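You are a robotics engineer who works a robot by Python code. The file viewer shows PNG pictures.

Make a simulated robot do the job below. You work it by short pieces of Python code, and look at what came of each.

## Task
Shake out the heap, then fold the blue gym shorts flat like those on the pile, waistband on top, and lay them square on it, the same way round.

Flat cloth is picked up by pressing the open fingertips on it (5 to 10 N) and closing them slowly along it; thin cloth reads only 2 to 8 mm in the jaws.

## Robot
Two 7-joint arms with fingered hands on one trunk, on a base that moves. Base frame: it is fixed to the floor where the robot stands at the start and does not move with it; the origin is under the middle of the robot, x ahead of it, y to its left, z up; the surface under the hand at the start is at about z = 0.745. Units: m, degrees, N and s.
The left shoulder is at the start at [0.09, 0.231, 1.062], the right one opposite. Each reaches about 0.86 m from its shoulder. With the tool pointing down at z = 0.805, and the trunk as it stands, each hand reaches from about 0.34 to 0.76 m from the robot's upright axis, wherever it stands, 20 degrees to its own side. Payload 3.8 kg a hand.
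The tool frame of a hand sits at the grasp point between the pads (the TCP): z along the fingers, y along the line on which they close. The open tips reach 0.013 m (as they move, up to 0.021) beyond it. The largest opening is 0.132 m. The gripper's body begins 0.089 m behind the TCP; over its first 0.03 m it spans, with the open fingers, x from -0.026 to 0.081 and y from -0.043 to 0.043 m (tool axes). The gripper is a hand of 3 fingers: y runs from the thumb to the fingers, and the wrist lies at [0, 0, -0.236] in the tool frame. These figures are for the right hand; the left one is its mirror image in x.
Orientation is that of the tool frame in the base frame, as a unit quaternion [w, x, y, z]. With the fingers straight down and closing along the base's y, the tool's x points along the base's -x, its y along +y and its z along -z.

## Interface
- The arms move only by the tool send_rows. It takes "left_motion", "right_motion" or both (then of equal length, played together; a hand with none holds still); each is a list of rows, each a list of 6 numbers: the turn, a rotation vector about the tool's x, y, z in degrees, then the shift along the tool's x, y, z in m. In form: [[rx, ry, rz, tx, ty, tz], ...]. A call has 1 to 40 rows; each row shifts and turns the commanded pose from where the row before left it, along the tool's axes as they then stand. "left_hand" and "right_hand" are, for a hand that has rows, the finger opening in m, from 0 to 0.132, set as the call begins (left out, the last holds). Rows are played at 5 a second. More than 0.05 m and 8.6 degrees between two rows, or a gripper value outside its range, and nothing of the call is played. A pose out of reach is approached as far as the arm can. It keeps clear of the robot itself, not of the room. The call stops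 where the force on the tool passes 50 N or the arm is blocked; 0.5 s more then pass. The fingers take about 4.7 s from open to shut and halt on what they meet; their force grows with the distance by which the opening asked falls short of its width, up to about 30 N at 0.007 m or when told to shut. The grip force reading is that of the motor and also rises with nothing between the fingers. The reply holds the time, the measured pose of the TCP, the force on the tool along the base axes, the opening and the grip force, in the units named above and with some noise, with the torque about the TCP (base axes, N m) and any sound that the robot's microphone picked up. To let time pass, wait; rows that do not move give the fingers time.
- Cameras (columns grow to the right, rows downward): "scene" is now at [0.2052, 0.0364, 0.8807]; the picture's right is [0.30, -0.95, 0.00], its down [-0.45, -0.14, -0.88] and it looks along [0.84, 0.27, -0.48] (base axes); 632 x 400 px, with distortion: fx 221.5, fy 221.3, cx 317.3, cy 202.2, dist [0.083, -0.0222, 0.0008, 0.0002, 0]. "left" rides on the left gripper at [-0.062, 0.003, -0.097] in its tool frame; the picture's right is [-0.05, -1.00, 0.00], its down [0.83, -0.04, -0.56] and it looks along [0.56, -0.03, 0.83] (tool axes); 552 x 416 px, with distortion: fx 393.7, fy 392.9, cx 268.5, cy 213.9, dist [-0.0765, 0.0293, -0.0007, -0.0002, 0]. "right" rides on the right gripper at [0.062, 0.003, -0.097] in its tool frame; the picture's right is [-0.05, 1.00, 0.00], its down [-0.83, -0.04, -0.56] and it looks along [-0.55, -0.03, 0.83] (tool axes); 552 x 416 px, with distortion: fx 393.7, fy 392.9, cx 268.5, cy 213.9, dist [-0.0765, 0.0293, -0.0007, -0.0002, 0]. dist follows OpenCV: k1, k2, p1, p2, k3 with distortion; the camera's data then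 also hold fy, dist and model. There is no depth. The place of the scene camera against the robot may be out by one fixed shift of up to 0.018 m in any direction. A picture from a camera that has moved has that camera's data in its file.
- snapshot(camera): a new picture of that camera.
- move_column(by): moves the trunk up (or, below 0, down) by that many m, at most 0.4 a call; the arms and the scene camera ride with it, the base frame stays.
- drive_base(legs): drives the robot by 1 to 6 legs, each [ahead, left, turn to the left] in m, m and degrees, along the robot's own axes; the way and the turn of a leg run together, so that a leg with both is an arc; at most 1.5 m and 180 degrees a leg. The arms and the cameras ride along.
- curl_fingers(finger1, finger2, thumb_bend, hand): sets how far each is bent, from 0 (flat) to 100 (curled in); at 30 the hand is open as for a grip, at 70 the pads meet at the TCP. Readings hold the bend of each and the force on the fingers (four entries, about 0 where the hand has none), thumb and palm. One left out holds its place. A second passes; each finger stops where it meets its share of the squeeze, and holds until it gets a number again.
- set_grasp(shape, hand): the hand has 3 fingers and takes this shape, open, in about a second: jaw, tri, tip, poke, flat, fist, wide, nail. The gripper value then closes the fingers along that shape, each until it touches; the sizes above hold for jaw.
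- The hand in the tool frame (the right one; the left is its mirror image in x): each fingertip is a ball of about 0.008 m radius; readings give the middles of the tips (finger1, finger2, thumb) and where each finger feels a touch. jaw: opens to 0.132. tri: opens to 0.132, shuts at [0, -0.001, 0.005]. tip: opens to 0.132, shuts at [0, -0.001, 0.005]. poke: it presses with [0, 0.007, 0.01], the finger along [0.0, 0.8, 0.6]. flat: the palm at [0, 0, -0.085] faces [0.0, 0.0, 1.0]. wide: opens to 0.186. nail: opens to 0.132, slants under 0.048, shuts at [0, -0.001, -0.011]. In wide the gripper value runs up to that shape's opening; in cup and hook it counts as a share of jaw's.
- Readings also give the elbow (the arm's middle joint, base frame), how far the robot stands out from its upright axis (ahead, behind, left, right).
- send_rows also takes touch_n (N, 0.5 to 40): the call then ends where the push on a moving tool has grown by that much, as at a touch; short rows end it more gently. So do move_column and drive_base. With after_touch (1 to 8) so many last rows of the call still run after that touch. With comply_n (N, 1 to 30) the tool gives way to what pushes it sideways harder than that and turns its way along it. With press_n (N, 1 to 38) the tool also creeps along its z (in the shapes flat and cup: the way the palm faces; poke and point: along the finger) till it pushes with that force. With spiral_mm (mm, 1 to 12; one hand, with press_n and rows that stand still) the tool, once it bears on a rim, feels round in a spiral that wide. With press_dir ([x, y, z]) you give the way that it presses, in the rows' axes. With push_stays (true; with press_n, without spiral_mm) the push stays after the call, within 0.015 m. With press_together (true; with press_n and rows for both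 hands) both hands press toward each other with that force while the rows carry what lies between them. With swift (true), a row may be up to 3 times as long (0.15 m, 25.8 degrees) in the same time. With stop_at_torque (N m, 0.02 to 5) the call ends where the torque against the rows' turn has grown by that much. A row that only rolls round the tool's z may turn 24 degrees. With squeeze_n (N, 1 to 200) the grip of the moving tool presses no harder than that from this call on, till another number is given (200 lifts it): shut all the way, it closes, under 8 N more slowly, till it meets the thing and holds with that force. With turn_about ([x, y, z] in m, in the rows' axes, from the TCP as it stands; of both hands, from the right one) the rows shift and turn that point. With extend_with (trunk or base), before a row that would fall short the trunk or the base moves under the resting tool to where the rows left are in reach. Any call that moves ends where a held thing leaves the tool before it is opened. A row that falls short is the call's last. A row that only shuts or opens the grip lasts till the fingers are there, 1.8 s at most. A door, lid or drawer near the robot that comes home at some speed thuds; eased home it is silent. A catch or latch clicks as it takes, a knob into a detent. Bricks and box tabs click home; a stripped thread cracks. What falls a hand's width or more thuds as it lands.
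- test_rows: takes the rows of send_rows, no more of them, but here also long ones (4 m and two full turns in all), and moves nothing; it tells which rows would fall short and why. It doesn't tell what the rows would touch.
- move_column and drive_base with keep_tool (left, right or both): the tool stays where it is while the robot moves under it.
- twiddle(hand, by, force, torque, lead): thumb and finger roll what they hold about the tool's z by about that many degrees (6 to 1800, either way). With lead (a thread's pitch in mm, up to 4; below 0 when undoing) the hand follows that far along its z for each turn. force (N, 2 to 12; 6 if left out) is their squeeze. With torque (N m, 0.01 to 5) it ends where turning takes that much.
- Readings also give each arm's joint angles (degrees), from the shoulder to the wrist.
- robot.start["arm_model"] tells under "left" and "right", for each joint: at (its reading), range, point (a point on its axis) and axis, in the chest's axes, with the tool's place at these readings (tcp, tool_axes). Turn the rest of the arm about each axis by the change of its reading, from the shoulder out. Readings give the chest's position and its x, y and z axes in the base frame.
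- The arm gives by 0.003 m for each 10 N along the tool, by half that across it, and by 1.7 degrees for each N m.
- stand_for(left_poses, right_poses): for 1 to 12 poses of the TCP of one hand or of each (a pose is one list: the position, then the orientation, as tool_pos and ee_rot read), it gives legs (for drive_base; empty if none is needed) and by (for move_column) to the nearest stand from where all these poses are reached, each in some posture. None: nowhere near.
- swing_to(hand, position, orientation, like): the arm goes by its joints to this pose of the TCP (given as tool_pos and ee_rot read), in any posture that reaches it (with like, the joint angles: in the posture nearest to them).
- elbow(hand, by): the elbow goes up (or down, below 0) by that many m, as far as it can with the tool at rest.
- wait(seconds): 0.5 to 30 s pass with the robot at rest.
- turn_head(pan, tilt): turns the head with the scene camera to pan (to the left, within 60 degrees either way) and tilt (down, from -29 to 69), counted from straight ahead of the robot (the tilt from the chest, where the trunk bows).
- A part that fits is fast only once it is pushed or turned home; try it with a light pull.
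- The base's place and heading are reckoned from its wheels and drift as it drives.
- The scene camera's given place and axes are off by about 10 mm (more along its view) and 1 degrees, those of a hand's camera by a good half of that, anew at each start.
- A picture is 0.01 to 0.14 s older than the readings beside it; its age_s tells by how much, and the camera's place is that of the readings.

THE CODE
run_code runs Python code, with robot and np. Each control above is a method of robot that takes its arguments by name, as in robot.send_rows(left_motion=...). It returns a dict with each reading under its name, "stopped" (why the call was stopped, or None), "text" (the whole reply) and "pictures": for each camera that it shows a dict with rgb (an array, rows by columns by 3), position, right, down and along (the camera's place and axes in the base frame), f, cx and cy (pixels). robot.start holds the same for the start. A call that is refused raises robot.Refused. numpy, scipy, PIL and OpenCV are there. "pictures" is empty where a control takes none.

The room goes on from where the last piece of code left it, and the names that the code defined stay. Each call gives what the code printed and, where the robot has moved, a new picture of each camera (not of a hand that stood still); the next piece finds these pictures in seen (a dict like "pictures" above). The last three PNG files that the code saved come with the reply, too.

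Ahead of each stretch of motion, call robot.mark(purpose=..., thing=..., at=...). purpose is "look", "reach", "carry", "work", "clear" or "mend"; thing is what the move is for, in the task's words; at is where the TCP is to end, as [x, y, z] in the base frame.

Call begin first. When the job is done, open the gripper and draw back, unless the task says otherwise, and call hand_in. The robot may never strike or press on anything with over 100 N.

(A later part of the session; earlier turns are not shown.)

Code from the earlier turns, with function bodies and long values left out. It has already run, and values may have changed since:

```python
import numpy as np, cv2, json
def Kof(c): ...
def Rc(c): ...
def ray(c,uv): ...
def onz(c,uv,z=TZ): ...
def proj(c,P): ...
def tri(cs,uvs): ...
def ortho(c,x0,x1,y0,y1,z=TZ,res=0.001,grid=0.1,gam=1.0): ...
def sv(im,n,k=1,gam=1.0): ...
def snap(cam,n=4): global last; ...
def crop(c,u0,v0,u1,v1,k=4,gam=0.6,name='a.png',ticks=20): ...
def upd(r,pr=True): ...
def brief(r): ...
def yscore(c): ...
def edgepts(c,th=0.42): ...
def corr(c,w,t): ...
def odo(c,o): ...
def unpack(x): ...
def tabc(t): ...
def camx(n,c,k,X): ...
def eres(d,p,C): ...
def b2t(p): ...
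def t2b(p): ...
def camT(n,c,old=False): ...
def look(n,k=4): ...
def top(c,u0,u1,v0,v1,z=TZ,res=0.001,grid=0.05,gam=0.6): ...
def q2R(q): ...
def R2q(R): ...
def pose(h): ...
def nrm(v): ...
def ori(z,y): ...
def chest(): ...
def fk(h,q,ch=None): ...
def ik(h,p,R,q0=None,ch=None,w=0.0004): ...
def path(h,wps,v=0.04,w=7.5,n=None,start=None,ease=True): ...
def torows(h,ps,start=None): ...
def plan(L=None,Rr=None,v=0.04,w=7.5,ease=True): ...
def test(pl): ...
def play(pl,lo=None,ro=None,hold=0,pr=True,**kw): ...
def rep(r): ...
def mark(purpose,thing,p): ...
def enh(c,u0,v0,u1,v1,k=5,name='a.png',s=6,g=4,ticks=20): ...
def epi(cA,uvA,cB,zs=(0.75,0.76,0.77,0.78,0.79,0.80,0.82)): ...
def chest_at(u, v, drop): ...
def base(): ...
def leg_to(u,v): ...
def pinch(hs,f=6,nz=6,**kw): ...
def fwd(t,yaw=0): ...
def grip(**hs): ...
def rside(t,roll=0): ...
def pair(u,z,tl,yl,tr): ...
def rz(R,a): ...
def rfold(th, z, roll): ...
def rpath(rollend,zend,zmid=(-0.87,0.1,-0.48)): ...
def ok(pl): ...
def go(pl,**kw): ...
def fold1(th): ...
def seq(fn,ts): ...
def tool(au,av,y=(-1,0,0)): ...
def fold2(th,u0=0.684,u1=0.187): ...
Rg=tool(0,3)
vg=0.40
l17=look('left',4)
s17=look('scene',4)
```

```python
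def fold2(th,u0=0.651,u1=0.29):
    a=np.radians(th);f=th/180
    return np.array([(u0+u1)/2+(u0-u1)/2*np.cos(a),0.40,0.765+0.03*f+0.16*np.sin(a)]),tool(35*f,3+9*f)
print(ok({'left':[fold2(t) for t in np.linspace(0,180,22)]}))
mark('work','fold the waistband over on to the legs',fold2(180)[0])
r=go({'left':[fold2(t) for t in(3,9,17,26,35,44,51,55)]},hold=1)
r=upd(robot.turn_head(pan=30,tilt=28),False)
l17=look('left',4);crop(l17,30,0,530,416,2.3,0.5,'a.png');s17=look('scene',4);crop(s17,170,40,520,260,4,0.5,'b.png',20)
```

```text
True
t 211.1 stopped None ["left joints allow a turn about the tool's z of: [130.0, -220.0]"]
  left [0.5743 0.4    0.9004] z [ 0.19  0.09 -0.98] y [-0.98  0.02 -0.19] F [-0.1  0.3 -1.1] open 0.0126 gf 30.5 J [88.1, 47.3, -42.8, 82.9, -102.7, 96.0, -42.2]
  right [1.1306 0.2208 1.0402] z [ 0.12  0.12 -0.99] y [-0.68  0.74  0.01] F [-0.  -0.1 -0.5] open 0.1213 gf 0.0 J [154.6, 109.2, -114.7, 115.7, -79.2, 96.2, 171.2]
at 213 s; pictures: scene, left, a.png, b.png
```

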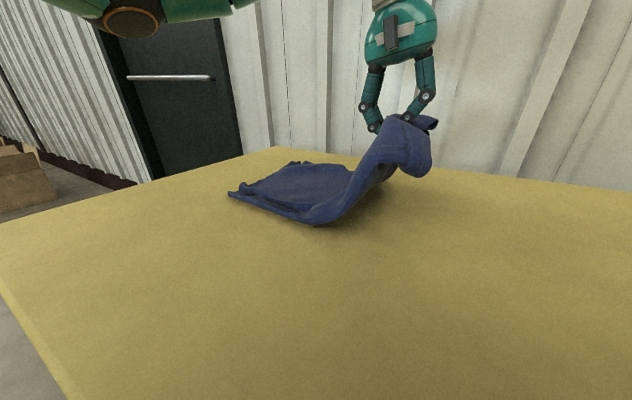

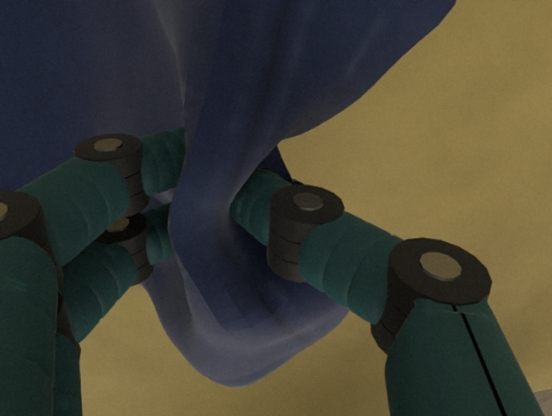

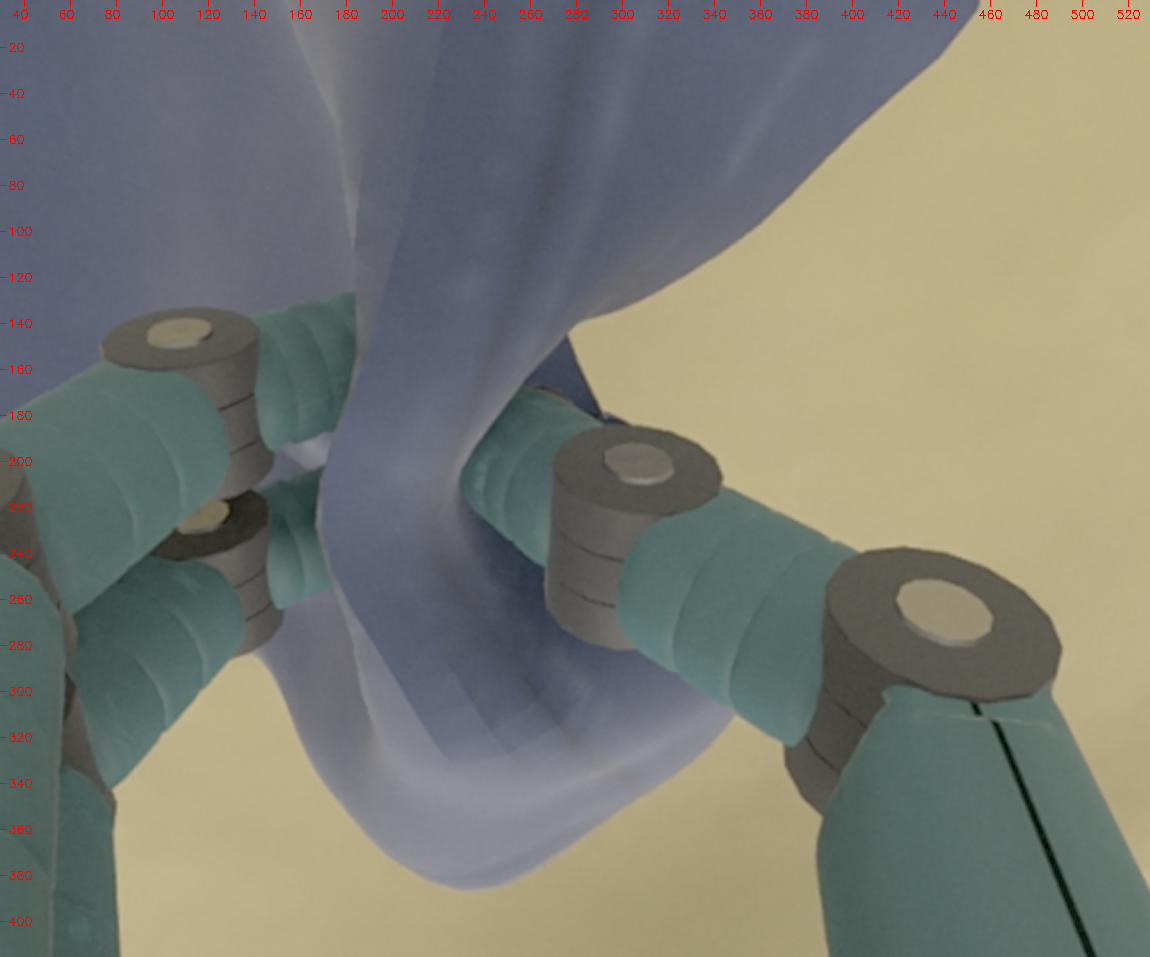

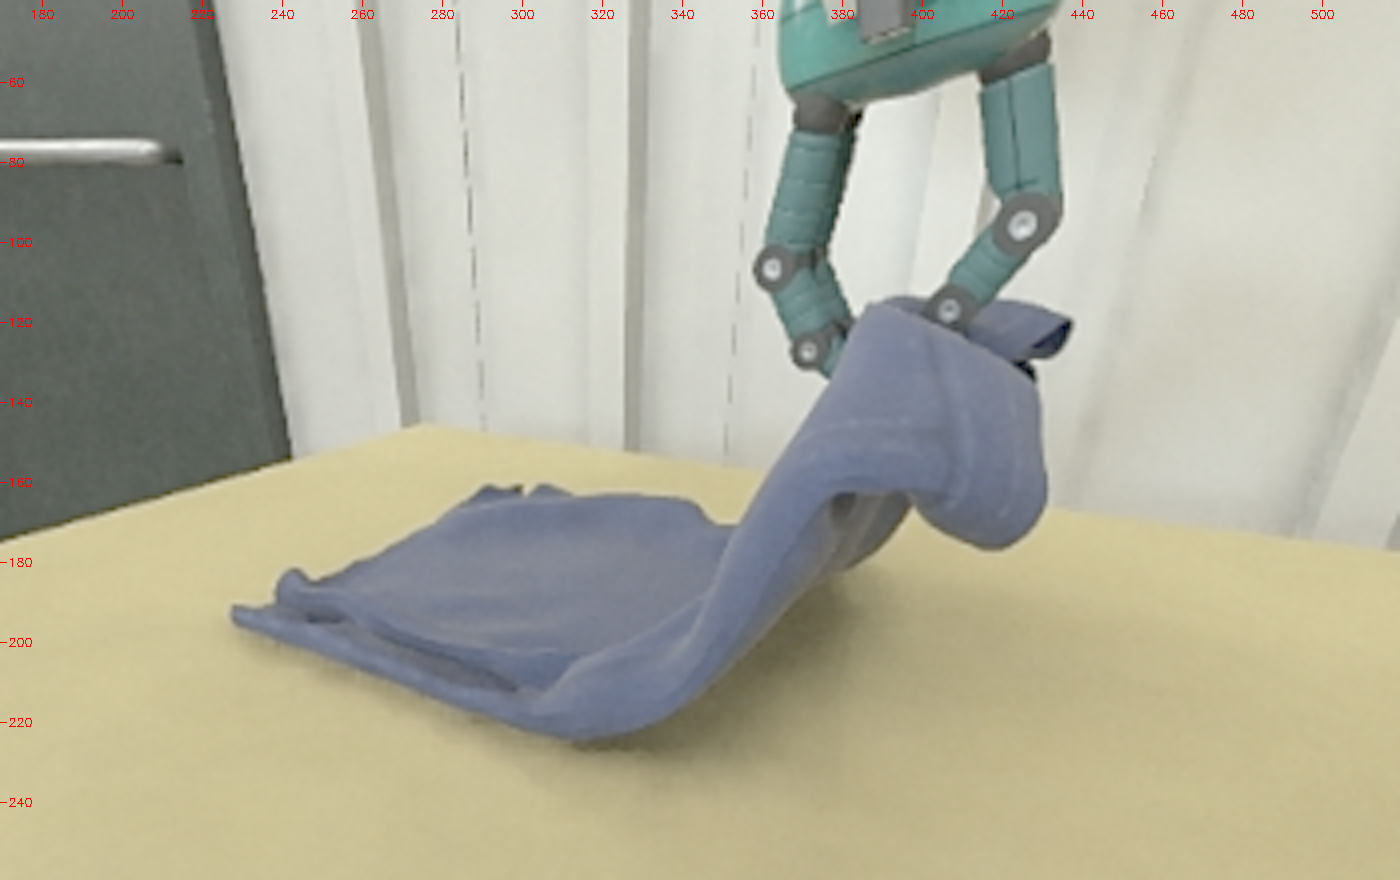

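```python
r=go({'left':[fold2(t) for t in(58,63,67)]},pr=False)
r=upd(robot.drive_base(legs=[leg_to(0.545,-0.20)]),False);rep(r);print(base())
pl=plan(L=[([0.325,0.40,0.885],tool(42,10)),([0.305,0.40,0.84],tool(58,14))],v=0.025,w=6)
r=go(pl,hold=1)
l17=look('left',4);crop(l17,30,0,530,416,2.3,0.5,'a.png');s17=look('scene',4);crop(s17,200,60,480,260,5,0.5,'b.png',20)
sv(top(s17,0.15,0.55,0.2,0.45,0.75,0.0004,0.02),'c.png')
```

```text
t 216.0 stopped None []
  left [0.3743 0.3941 0.9234] z [ 0.23  0.11 -0.97] y [-0.97  0.03 -0.23] F [-0.1  0.2 -0.8] open 0.0126 gf 30.1 J [86.3, 51.8, -38.1, 84.5, -99.9, 97.2, -45.7]
  right [0.9642 0.2154 1.0402] z [ 0.12  0.12 -0.99] y [-0.68  0.74  0.01] F [ 0.2 -0.  -0.5] open 0.1213 gf 0.0 J [154.7, 109.2, -114.6, 115.7, -79.2, 96.4, 171.2]
(array([ 0.5434, -0.2027]), np.float64(90.30999134748063))
t 218.7 stopped None ["left joints allow a turn about the tool's z of: [80.0, -280.0]"]
  left [0.3043 0.4    0.8397] z [ 0.84  0.14 -0.53] y [-0.55  0.21 -0.81] F [-0.5 -0.3 -0.2] open 0.0124 gf 30.0 J [58.8, 50.7, -14.6, 64.1, -71.9, 81.4, -93.9]
  right [0.9633 0.2155 1.0401] z [ 0.12  0.12 -0.99] y [-0.68  0.74  0.01] F [ 0.2 -0.  -0.4] open 0.1213 gf 0.0 J [154.7, 109.2, -114.6, 115.7, -79.2, 96.3, 171.2]
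at 219 s; pictures: scene, right, left, a.png, b.png, c.png
```

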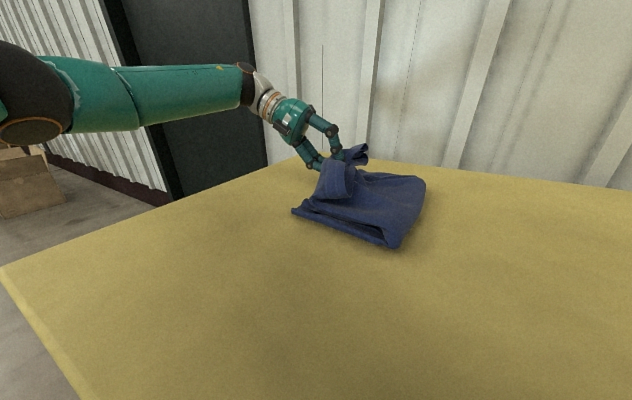

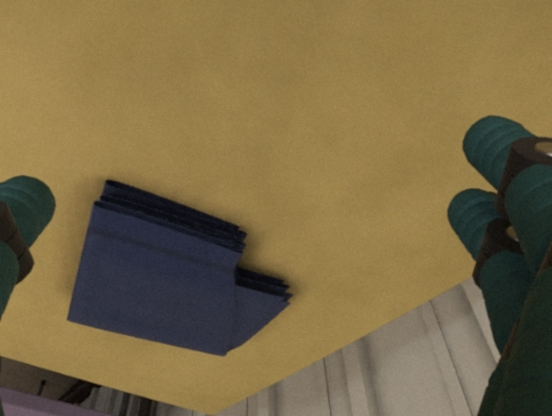

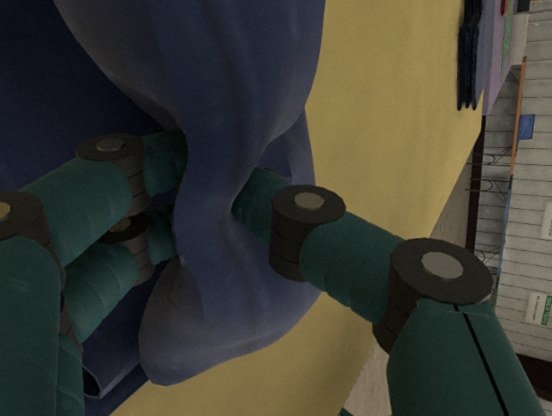

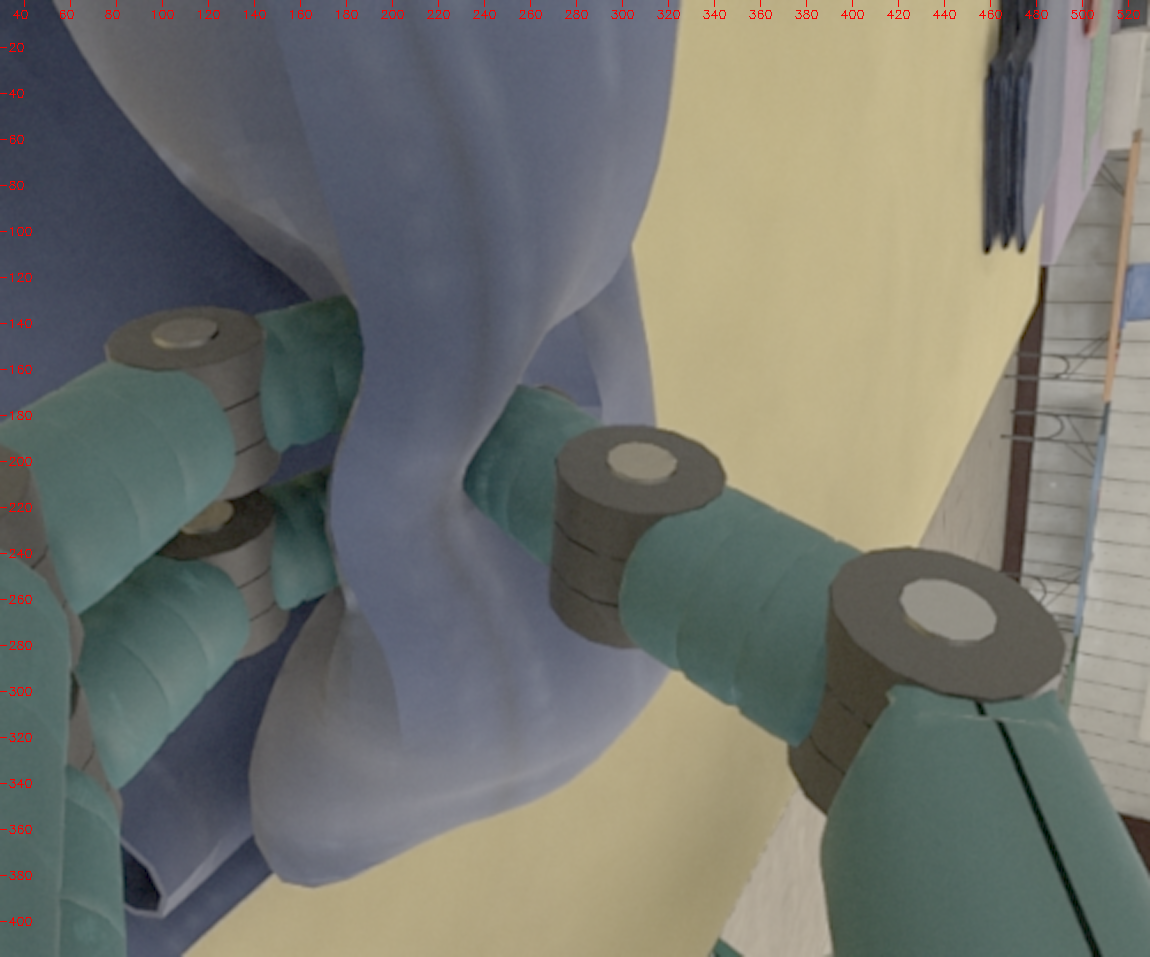

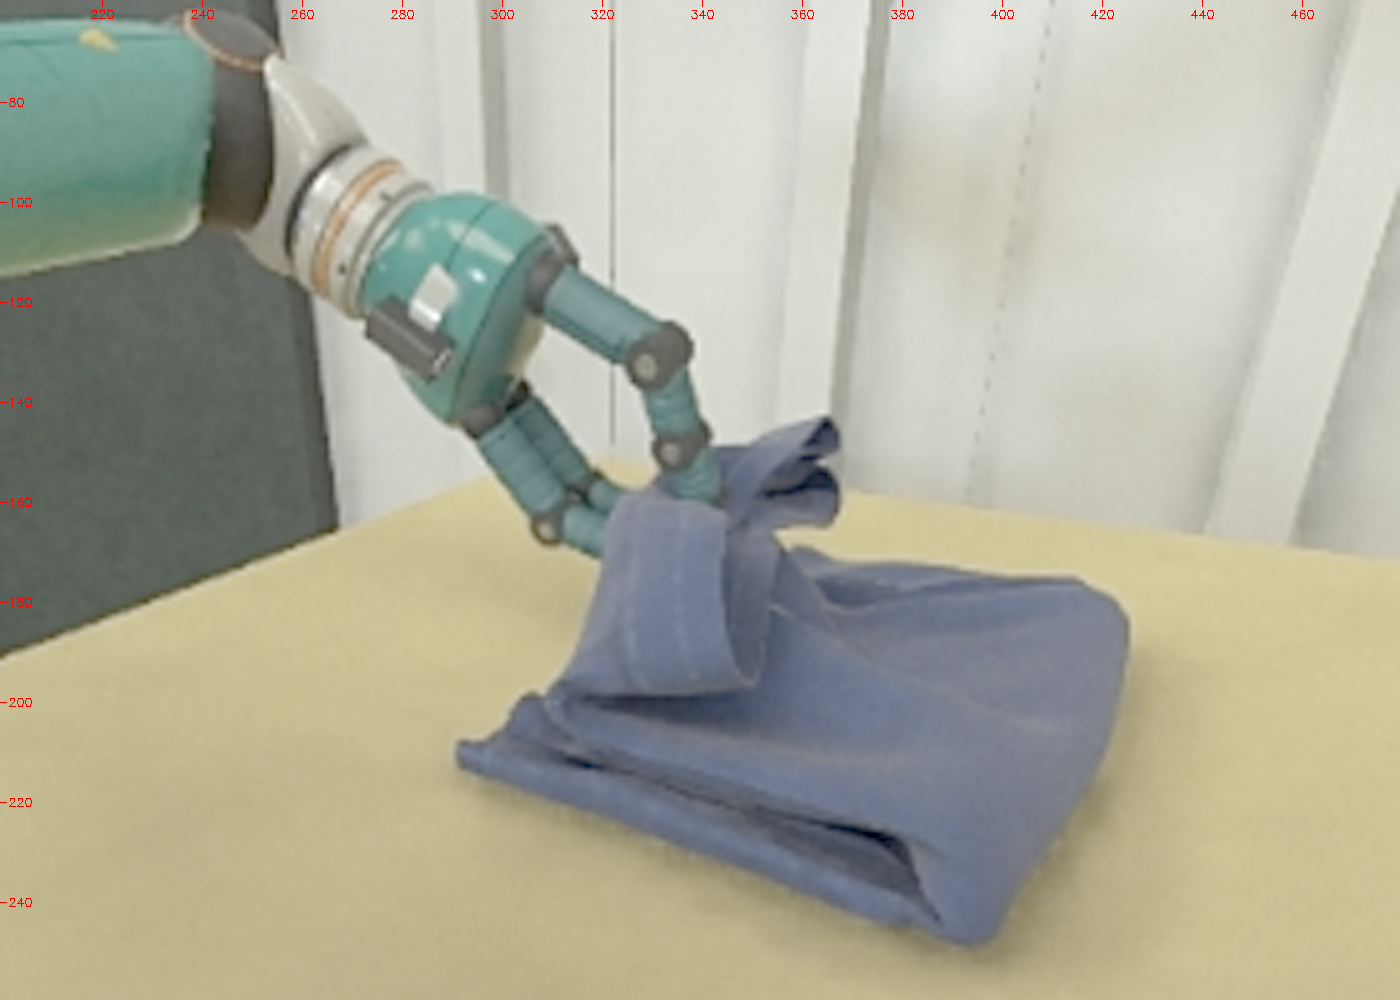

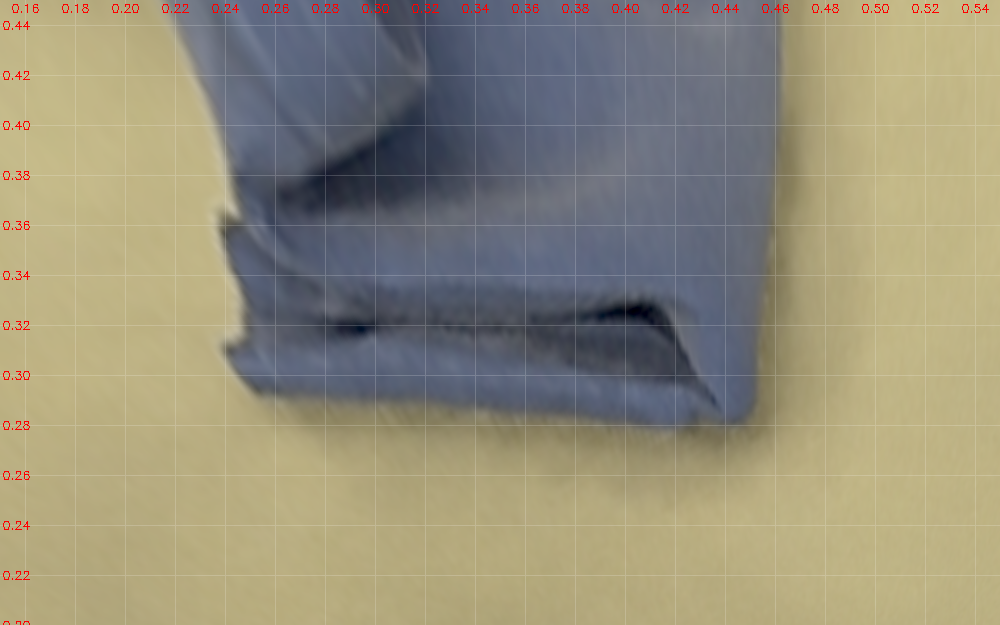

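```python
pl=plan(L=[([0.28,0.40,0.825],tool(60,16)),([0.256,0.40,0.815],tool(60,18))],v=0.015,w=6)
r=go(pl,hold=1)
s17=look('scene',4);crop(s17,200,60,480,260,5,0.5,'b.png',20)
sv(top(s17,0.15,0.55,0.2,0.6,0.75,0.0005,0.02),'c.png')
```

```text
t 220.7 stopped None ["left joints allow a turn about the tool's z of: [60.0, -290.0]"]
  left [0.2564 0.3999 0.8148] z [ 0.86  0.15 -0.49] y [-0.51  0.26 -0.82] F [ 0.3 -0.  -0.6] open 0.0123 gf 30.0 J [58.8, 50.7, -12.8, 52.2, -69.5, 85.6, -107.7]
  right [0.9633 0.2156 1.04  ] z [ 0.12  0.12 -0.99] y [-0.68  0.74  0.01] F [ 0.2 -0.  -0.5] open 0.1213 gf 0.1 J [154.7, 109.2, -114.6, 115.7, -79.2, 96.3, 171.2]
at 221 s; pictures: scene, left, b.png, c.png
```

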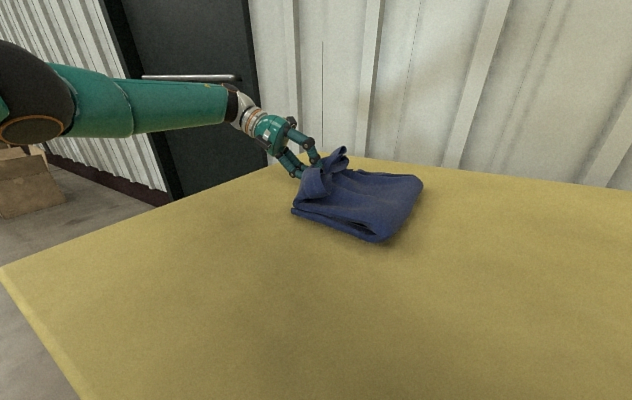

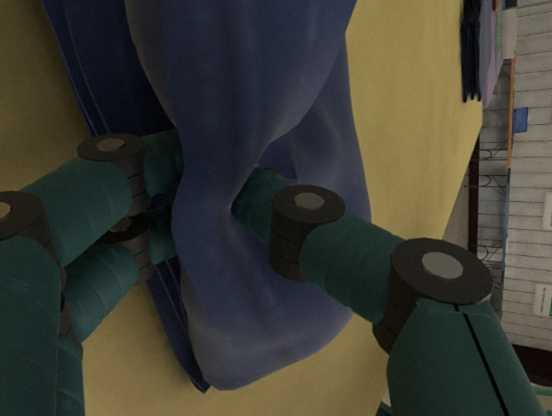

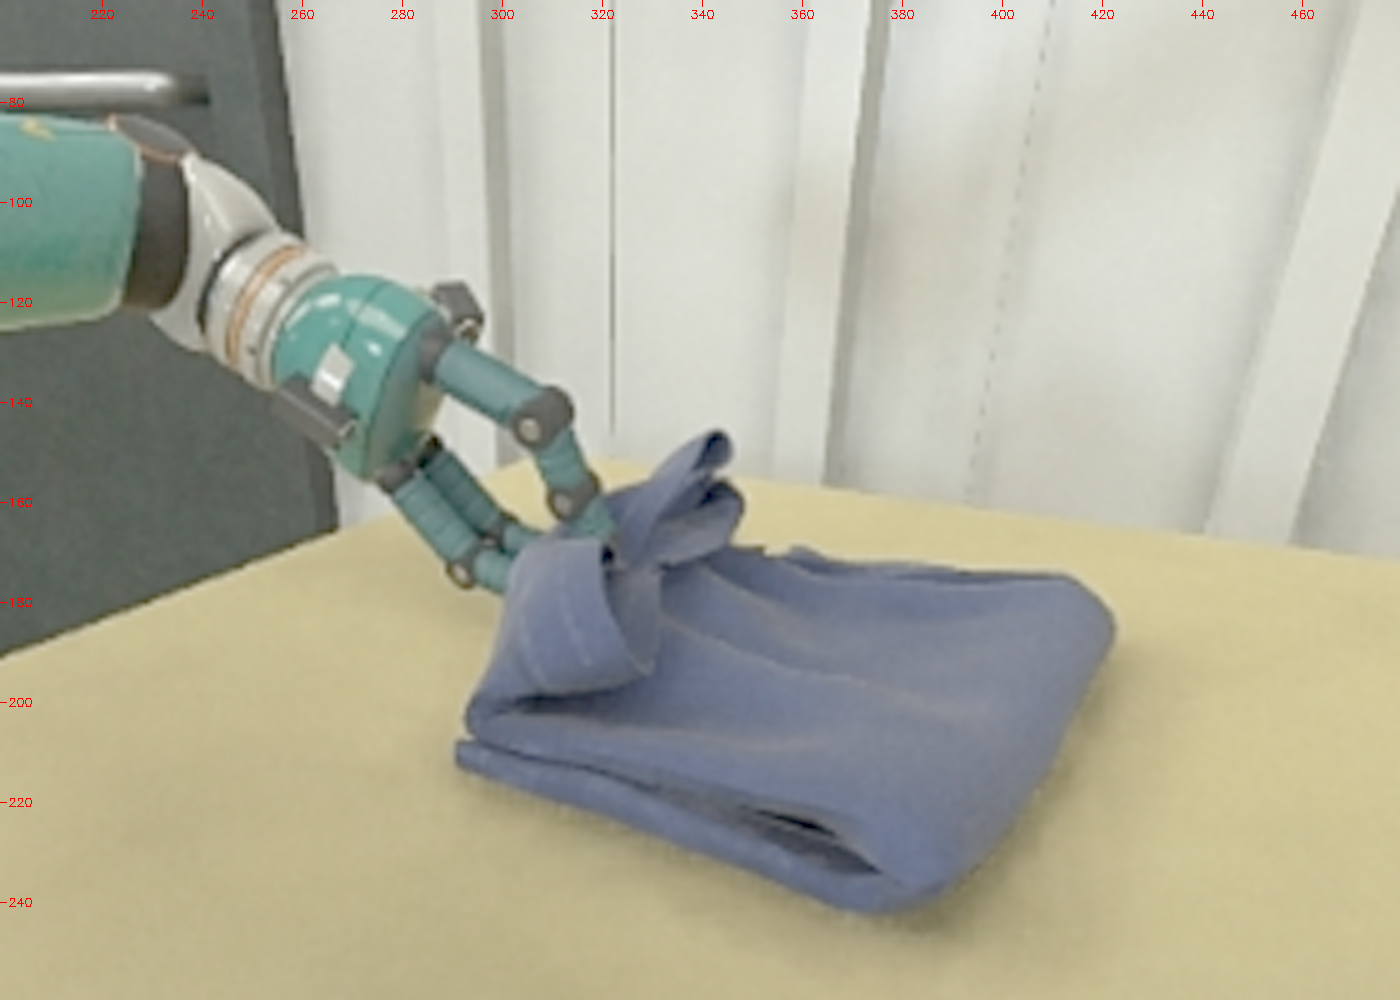

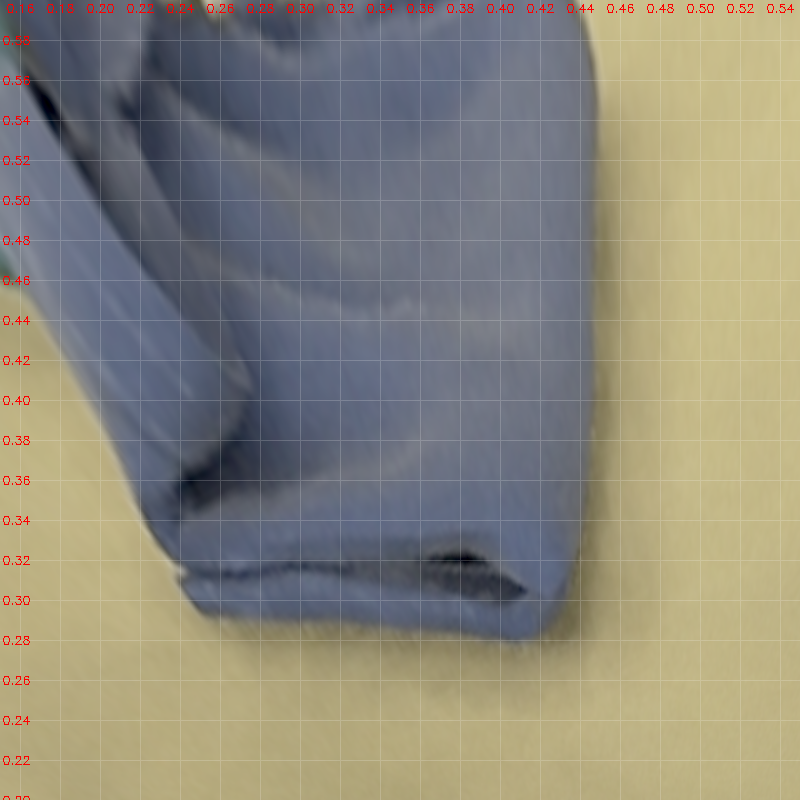

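```python
r=go(plan(L=[([0.243,0.40,0.815],tool(62,18))],v=0.012),pr=False)
mark('clear','waistband of the blue gym shorts',[0.243,0.40,0.815])
r=grip(left=0.06)
s17=look('scene',4);crop(s17,200,60,480,260,5,0.5,'b.png',20)
l17=look('left',4);crop(l17,0,0,552,416,2.3,0.45,'a.png')
```

```text
t 223.0 stopped None ['left_mean force: [-0.08, -0.15, -0.15]', 'right_mean force: [0.12, -0.04, -0.47]', "left joints allow a turn about the tool's z of: [60.0, -290.0]"]
  left [0.2426 0.3995 0.815 ] z [ 0.87  0.16 -0.46] y [-0.49  0.28 -0.83] F [-0.3 -0.2  0.1] open 0.0609 gf 0.1 J [59.5, 50.6, -11.9, 47.6, -68.0, 87.9, -111.9]
  right [0.9633 0.2155 1.04  ] z [ 0.12  0.12 -0.99] y [-0.68  0.74  0.01] F [ 0.1 -0.  -0.5] open 0.1213 gf 0.1 J [154.7, 109.2, -114.6, 115.7, -79.2, 96.3, 171.2]
at 223 s; pictures: scene, left, b.png, a.png
```

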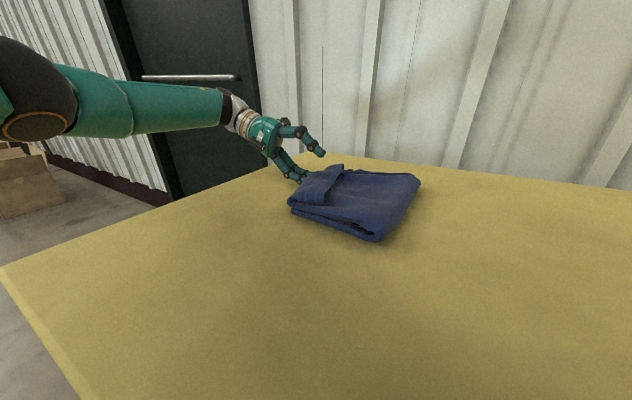

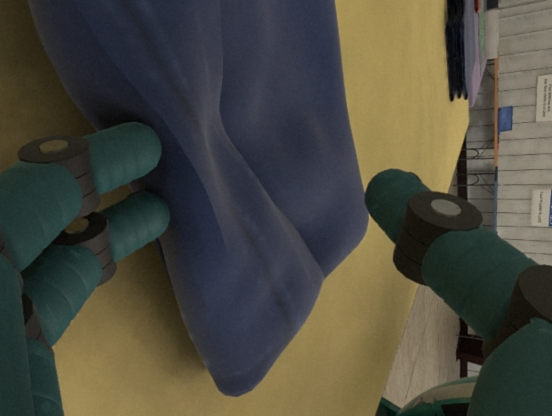

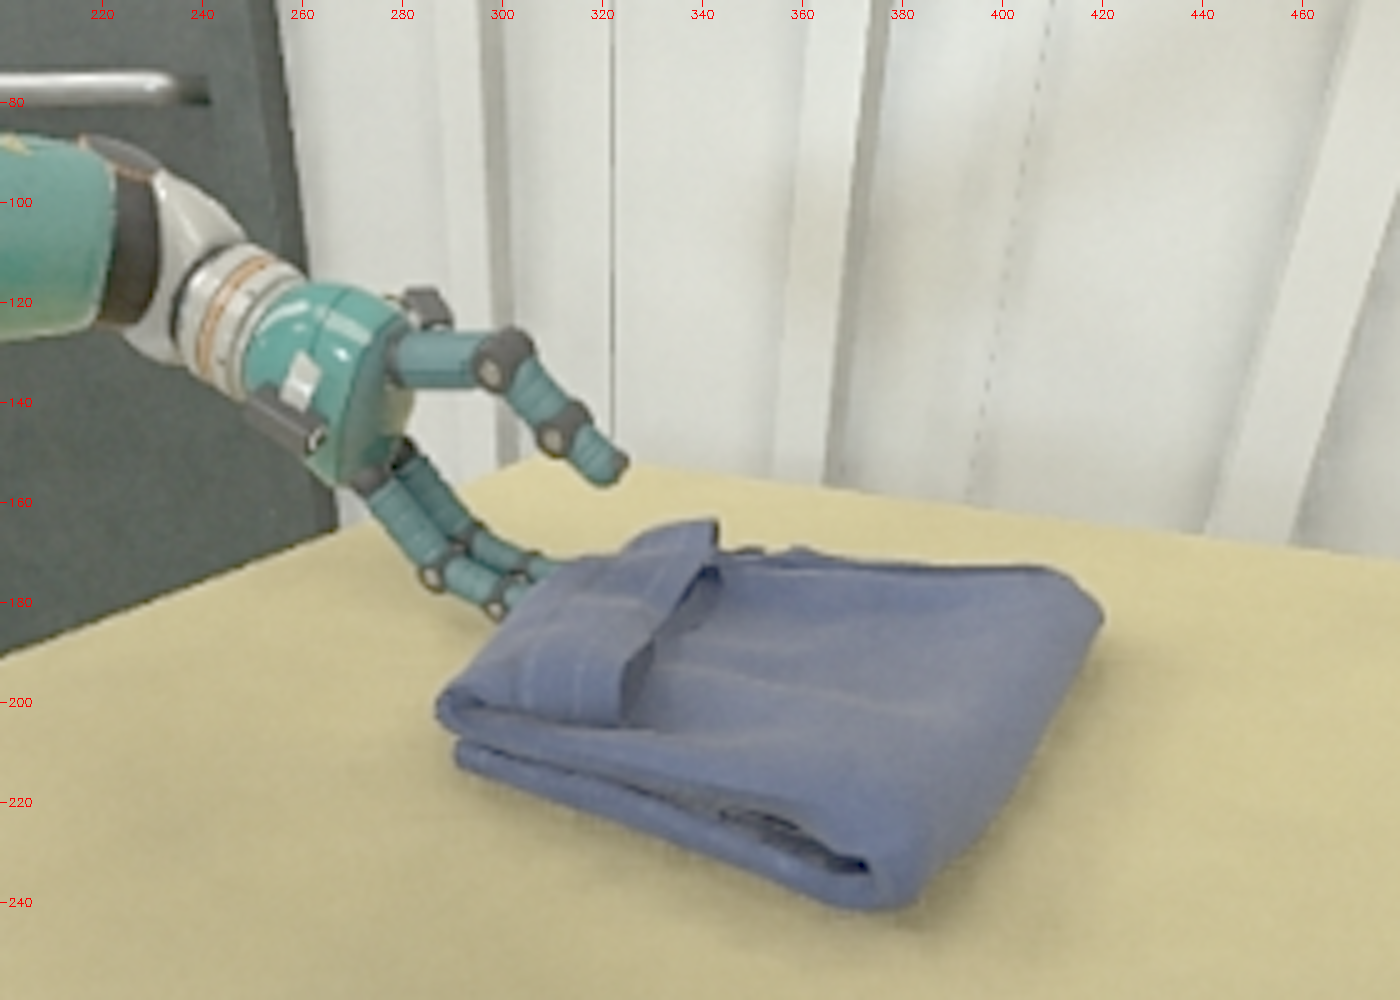

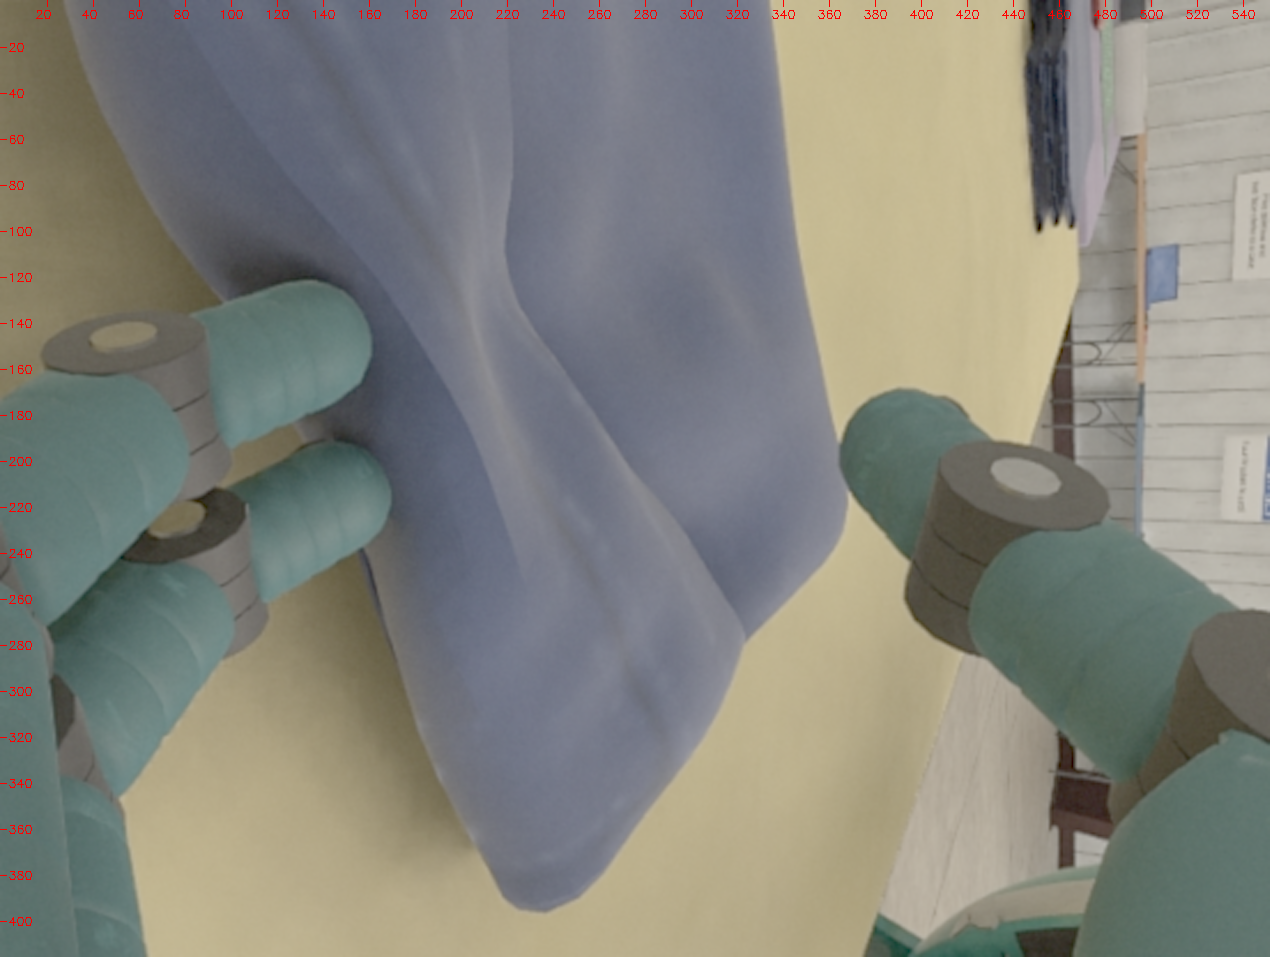

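```python
def onv(c,uv,v):
    d=ray(c,uv);o=np.array(c['position']);return o+d*((v-o[1])/d[:,1])[:,None]
print(onv(s17,[[324,204]],0.32),onv(s17,[[330,187],[331,192]],0.39),onv(s17,[[343,164],[343,176]],0.47),onv(s17,[[345,193],[360,195]],0.39))
pl=plan(L=[([0.225,0.397,0.845],tool(55,16)),([0.27,0.395,0.89],tool(30,14)),([0.335,0.39,0.85],tool(8,10))],v=0.03,w=7)
mark('mend','waistband of the blue gym shorts',[0.335,0.39,0.85])
r=go({'left':pl['left'][:4]},pr=False)
r=go({'left':pl['left'][4:]},lo=0.012,hold=1)
s17=look('scene',4);crop(s17,240,100,460,260,6,0.5,'b.png',20)
l17=look('left',4);crop(l17,0,0,552,416,2.3,0.45,'a.png')
```

```text
[[0.3087 0.32   0.7718]] [[0.2847 0.39   0.7761]
 [0.2874 0.39   0.765 ]] [[0.277  0.47   0.805 ]
 [0.2786 0.47   0.7753]] [[0.3201 0.39   0.7699]
 [0.3527 0.39   0.7727]]
t 226.5 stopped None ["left joints allow a turn about the tool's z of: [120.0, -230.0]"]
  left [0.3358 0.3907 0.8516] z [ 0.14  0.18 -0.97] y [-0.99  0.03 -0.14] F [-0.1  0.   0.3] open 0.0115 gf 0.0 J [77.6, 54.9, -40.1, 90.4, -108.2, 90.5, -46.6]
  right [0.9633 0.2155 1.04  ] z [ 0.12  0.12 -0.99] y [-0.68  0.74  0.01] F [ 0.1 -0.1 -0.6] open 0.1213 gf 0.1 J [154.9, 109.2, -114.5, 115.6, -79.2, 96.5, 171.2]
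at 226 s; pictures: scene, left, b.png, a.png
```

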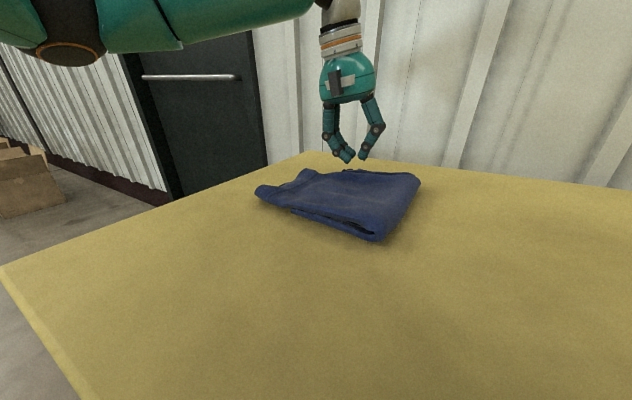

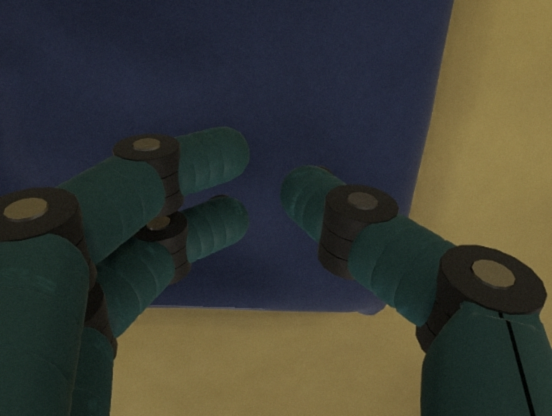

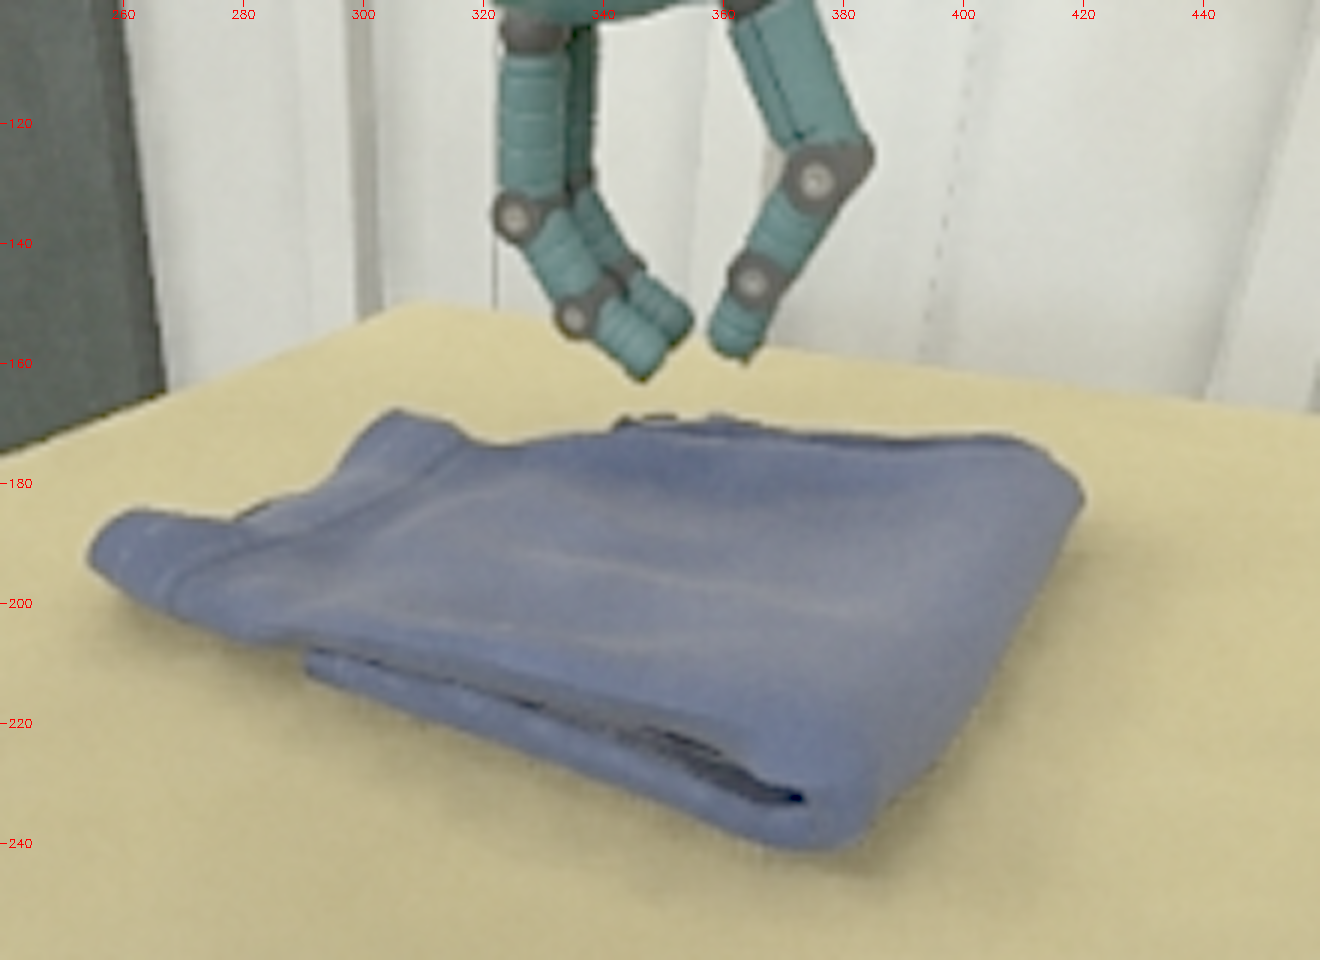

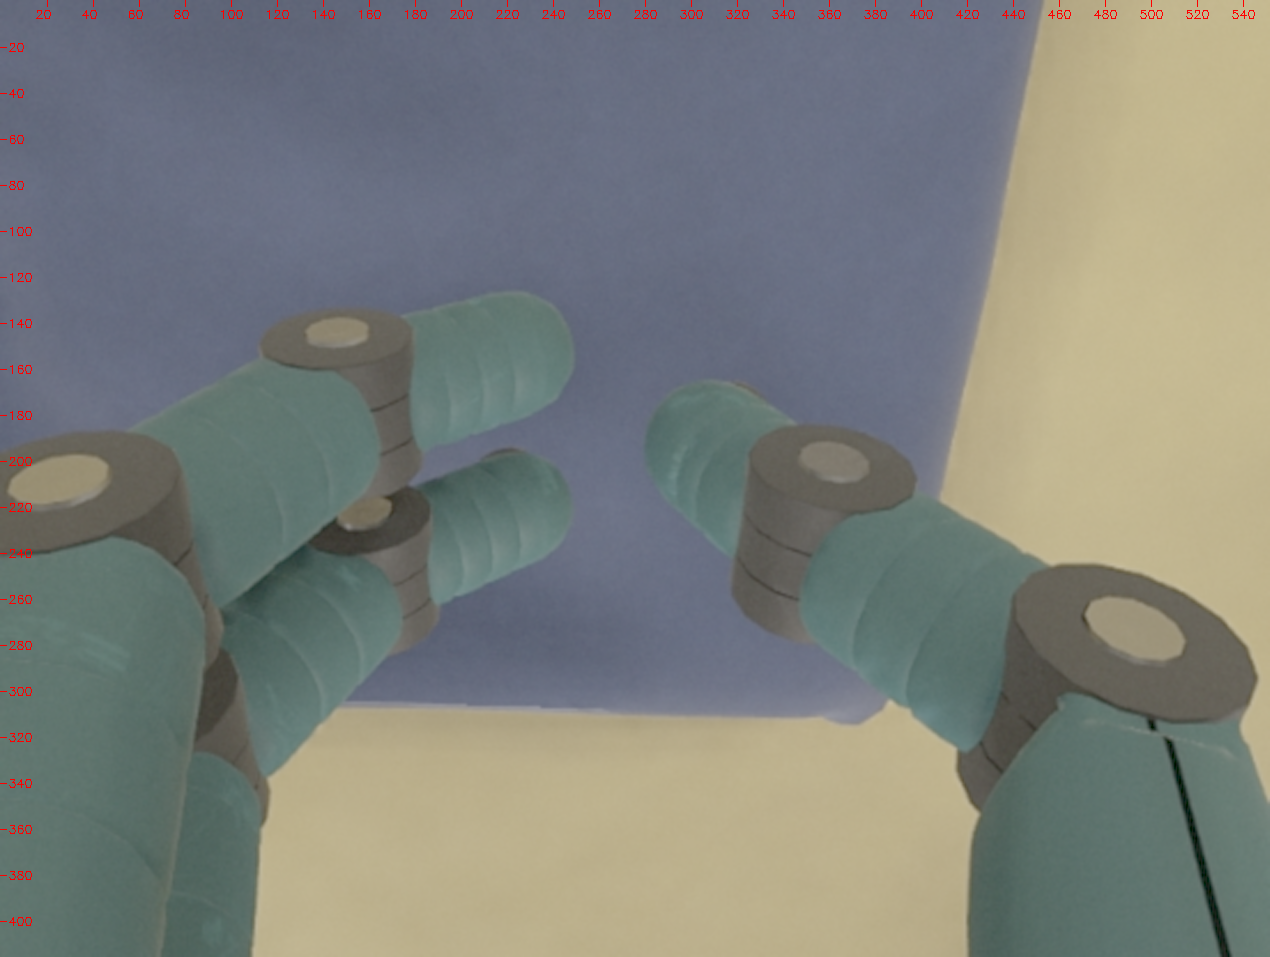

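```python
RgR=tool(-13,12)
pl=plan(L=[([0.33,0.41,1.01],fwd(30,0))],Rr=[([0.75,0.26,1.0],tool(-10,8,(-0.97,0.25,0))),([0.57,0.29,0.92],RgR)],v=0.045)
mark('reach','the folded blue gym shorts',[0.57,0.29,0.92])
r=go(pl,lo=0.11,ro=0.052,hold=2)
l18=look('left',8);s18=look('scene',6)
sv(top(l18,0.1,0.52,0.23,0.63,0.768,0.0004,0.02),'a.png');crop(s18,240,140,440,260,7,0.5,'b.png',10)
```

```text
t 229.4 stopped None ['left_mean force: [-0.15, -0.21, 0.18]', 'right_mean force: [-0.38, -0.2, -0.1]', "left joints allow a turn about the tool's z of: [140.0, -220.0]", "right joints allow a turn about the tool's z of: [0.0, -340.0]"]
  left [0.3292 0.41   1.0093] z [-0.    0.5  -0.87] y [-1. -0.  0.] F [-0.  -0.2  0.1] open 0.1107 gf 0.0 J [89.3, 60.5, -37.5, 102.9, -116.4, 98.0, -37.8]
  right [0.5698 0.2898 0.9201] z [-0.22  0.2  -0.95] y [-0.97 -0.05  0.22] F [-0.5  0.  -0.1] open 0.0513 gf 0.1 J [136.4, 53.9, -109.1, 111.6, -79.8, 49.0, 170.4]
at 229 s; pictures: scene, right, left, a.png, b.png
```

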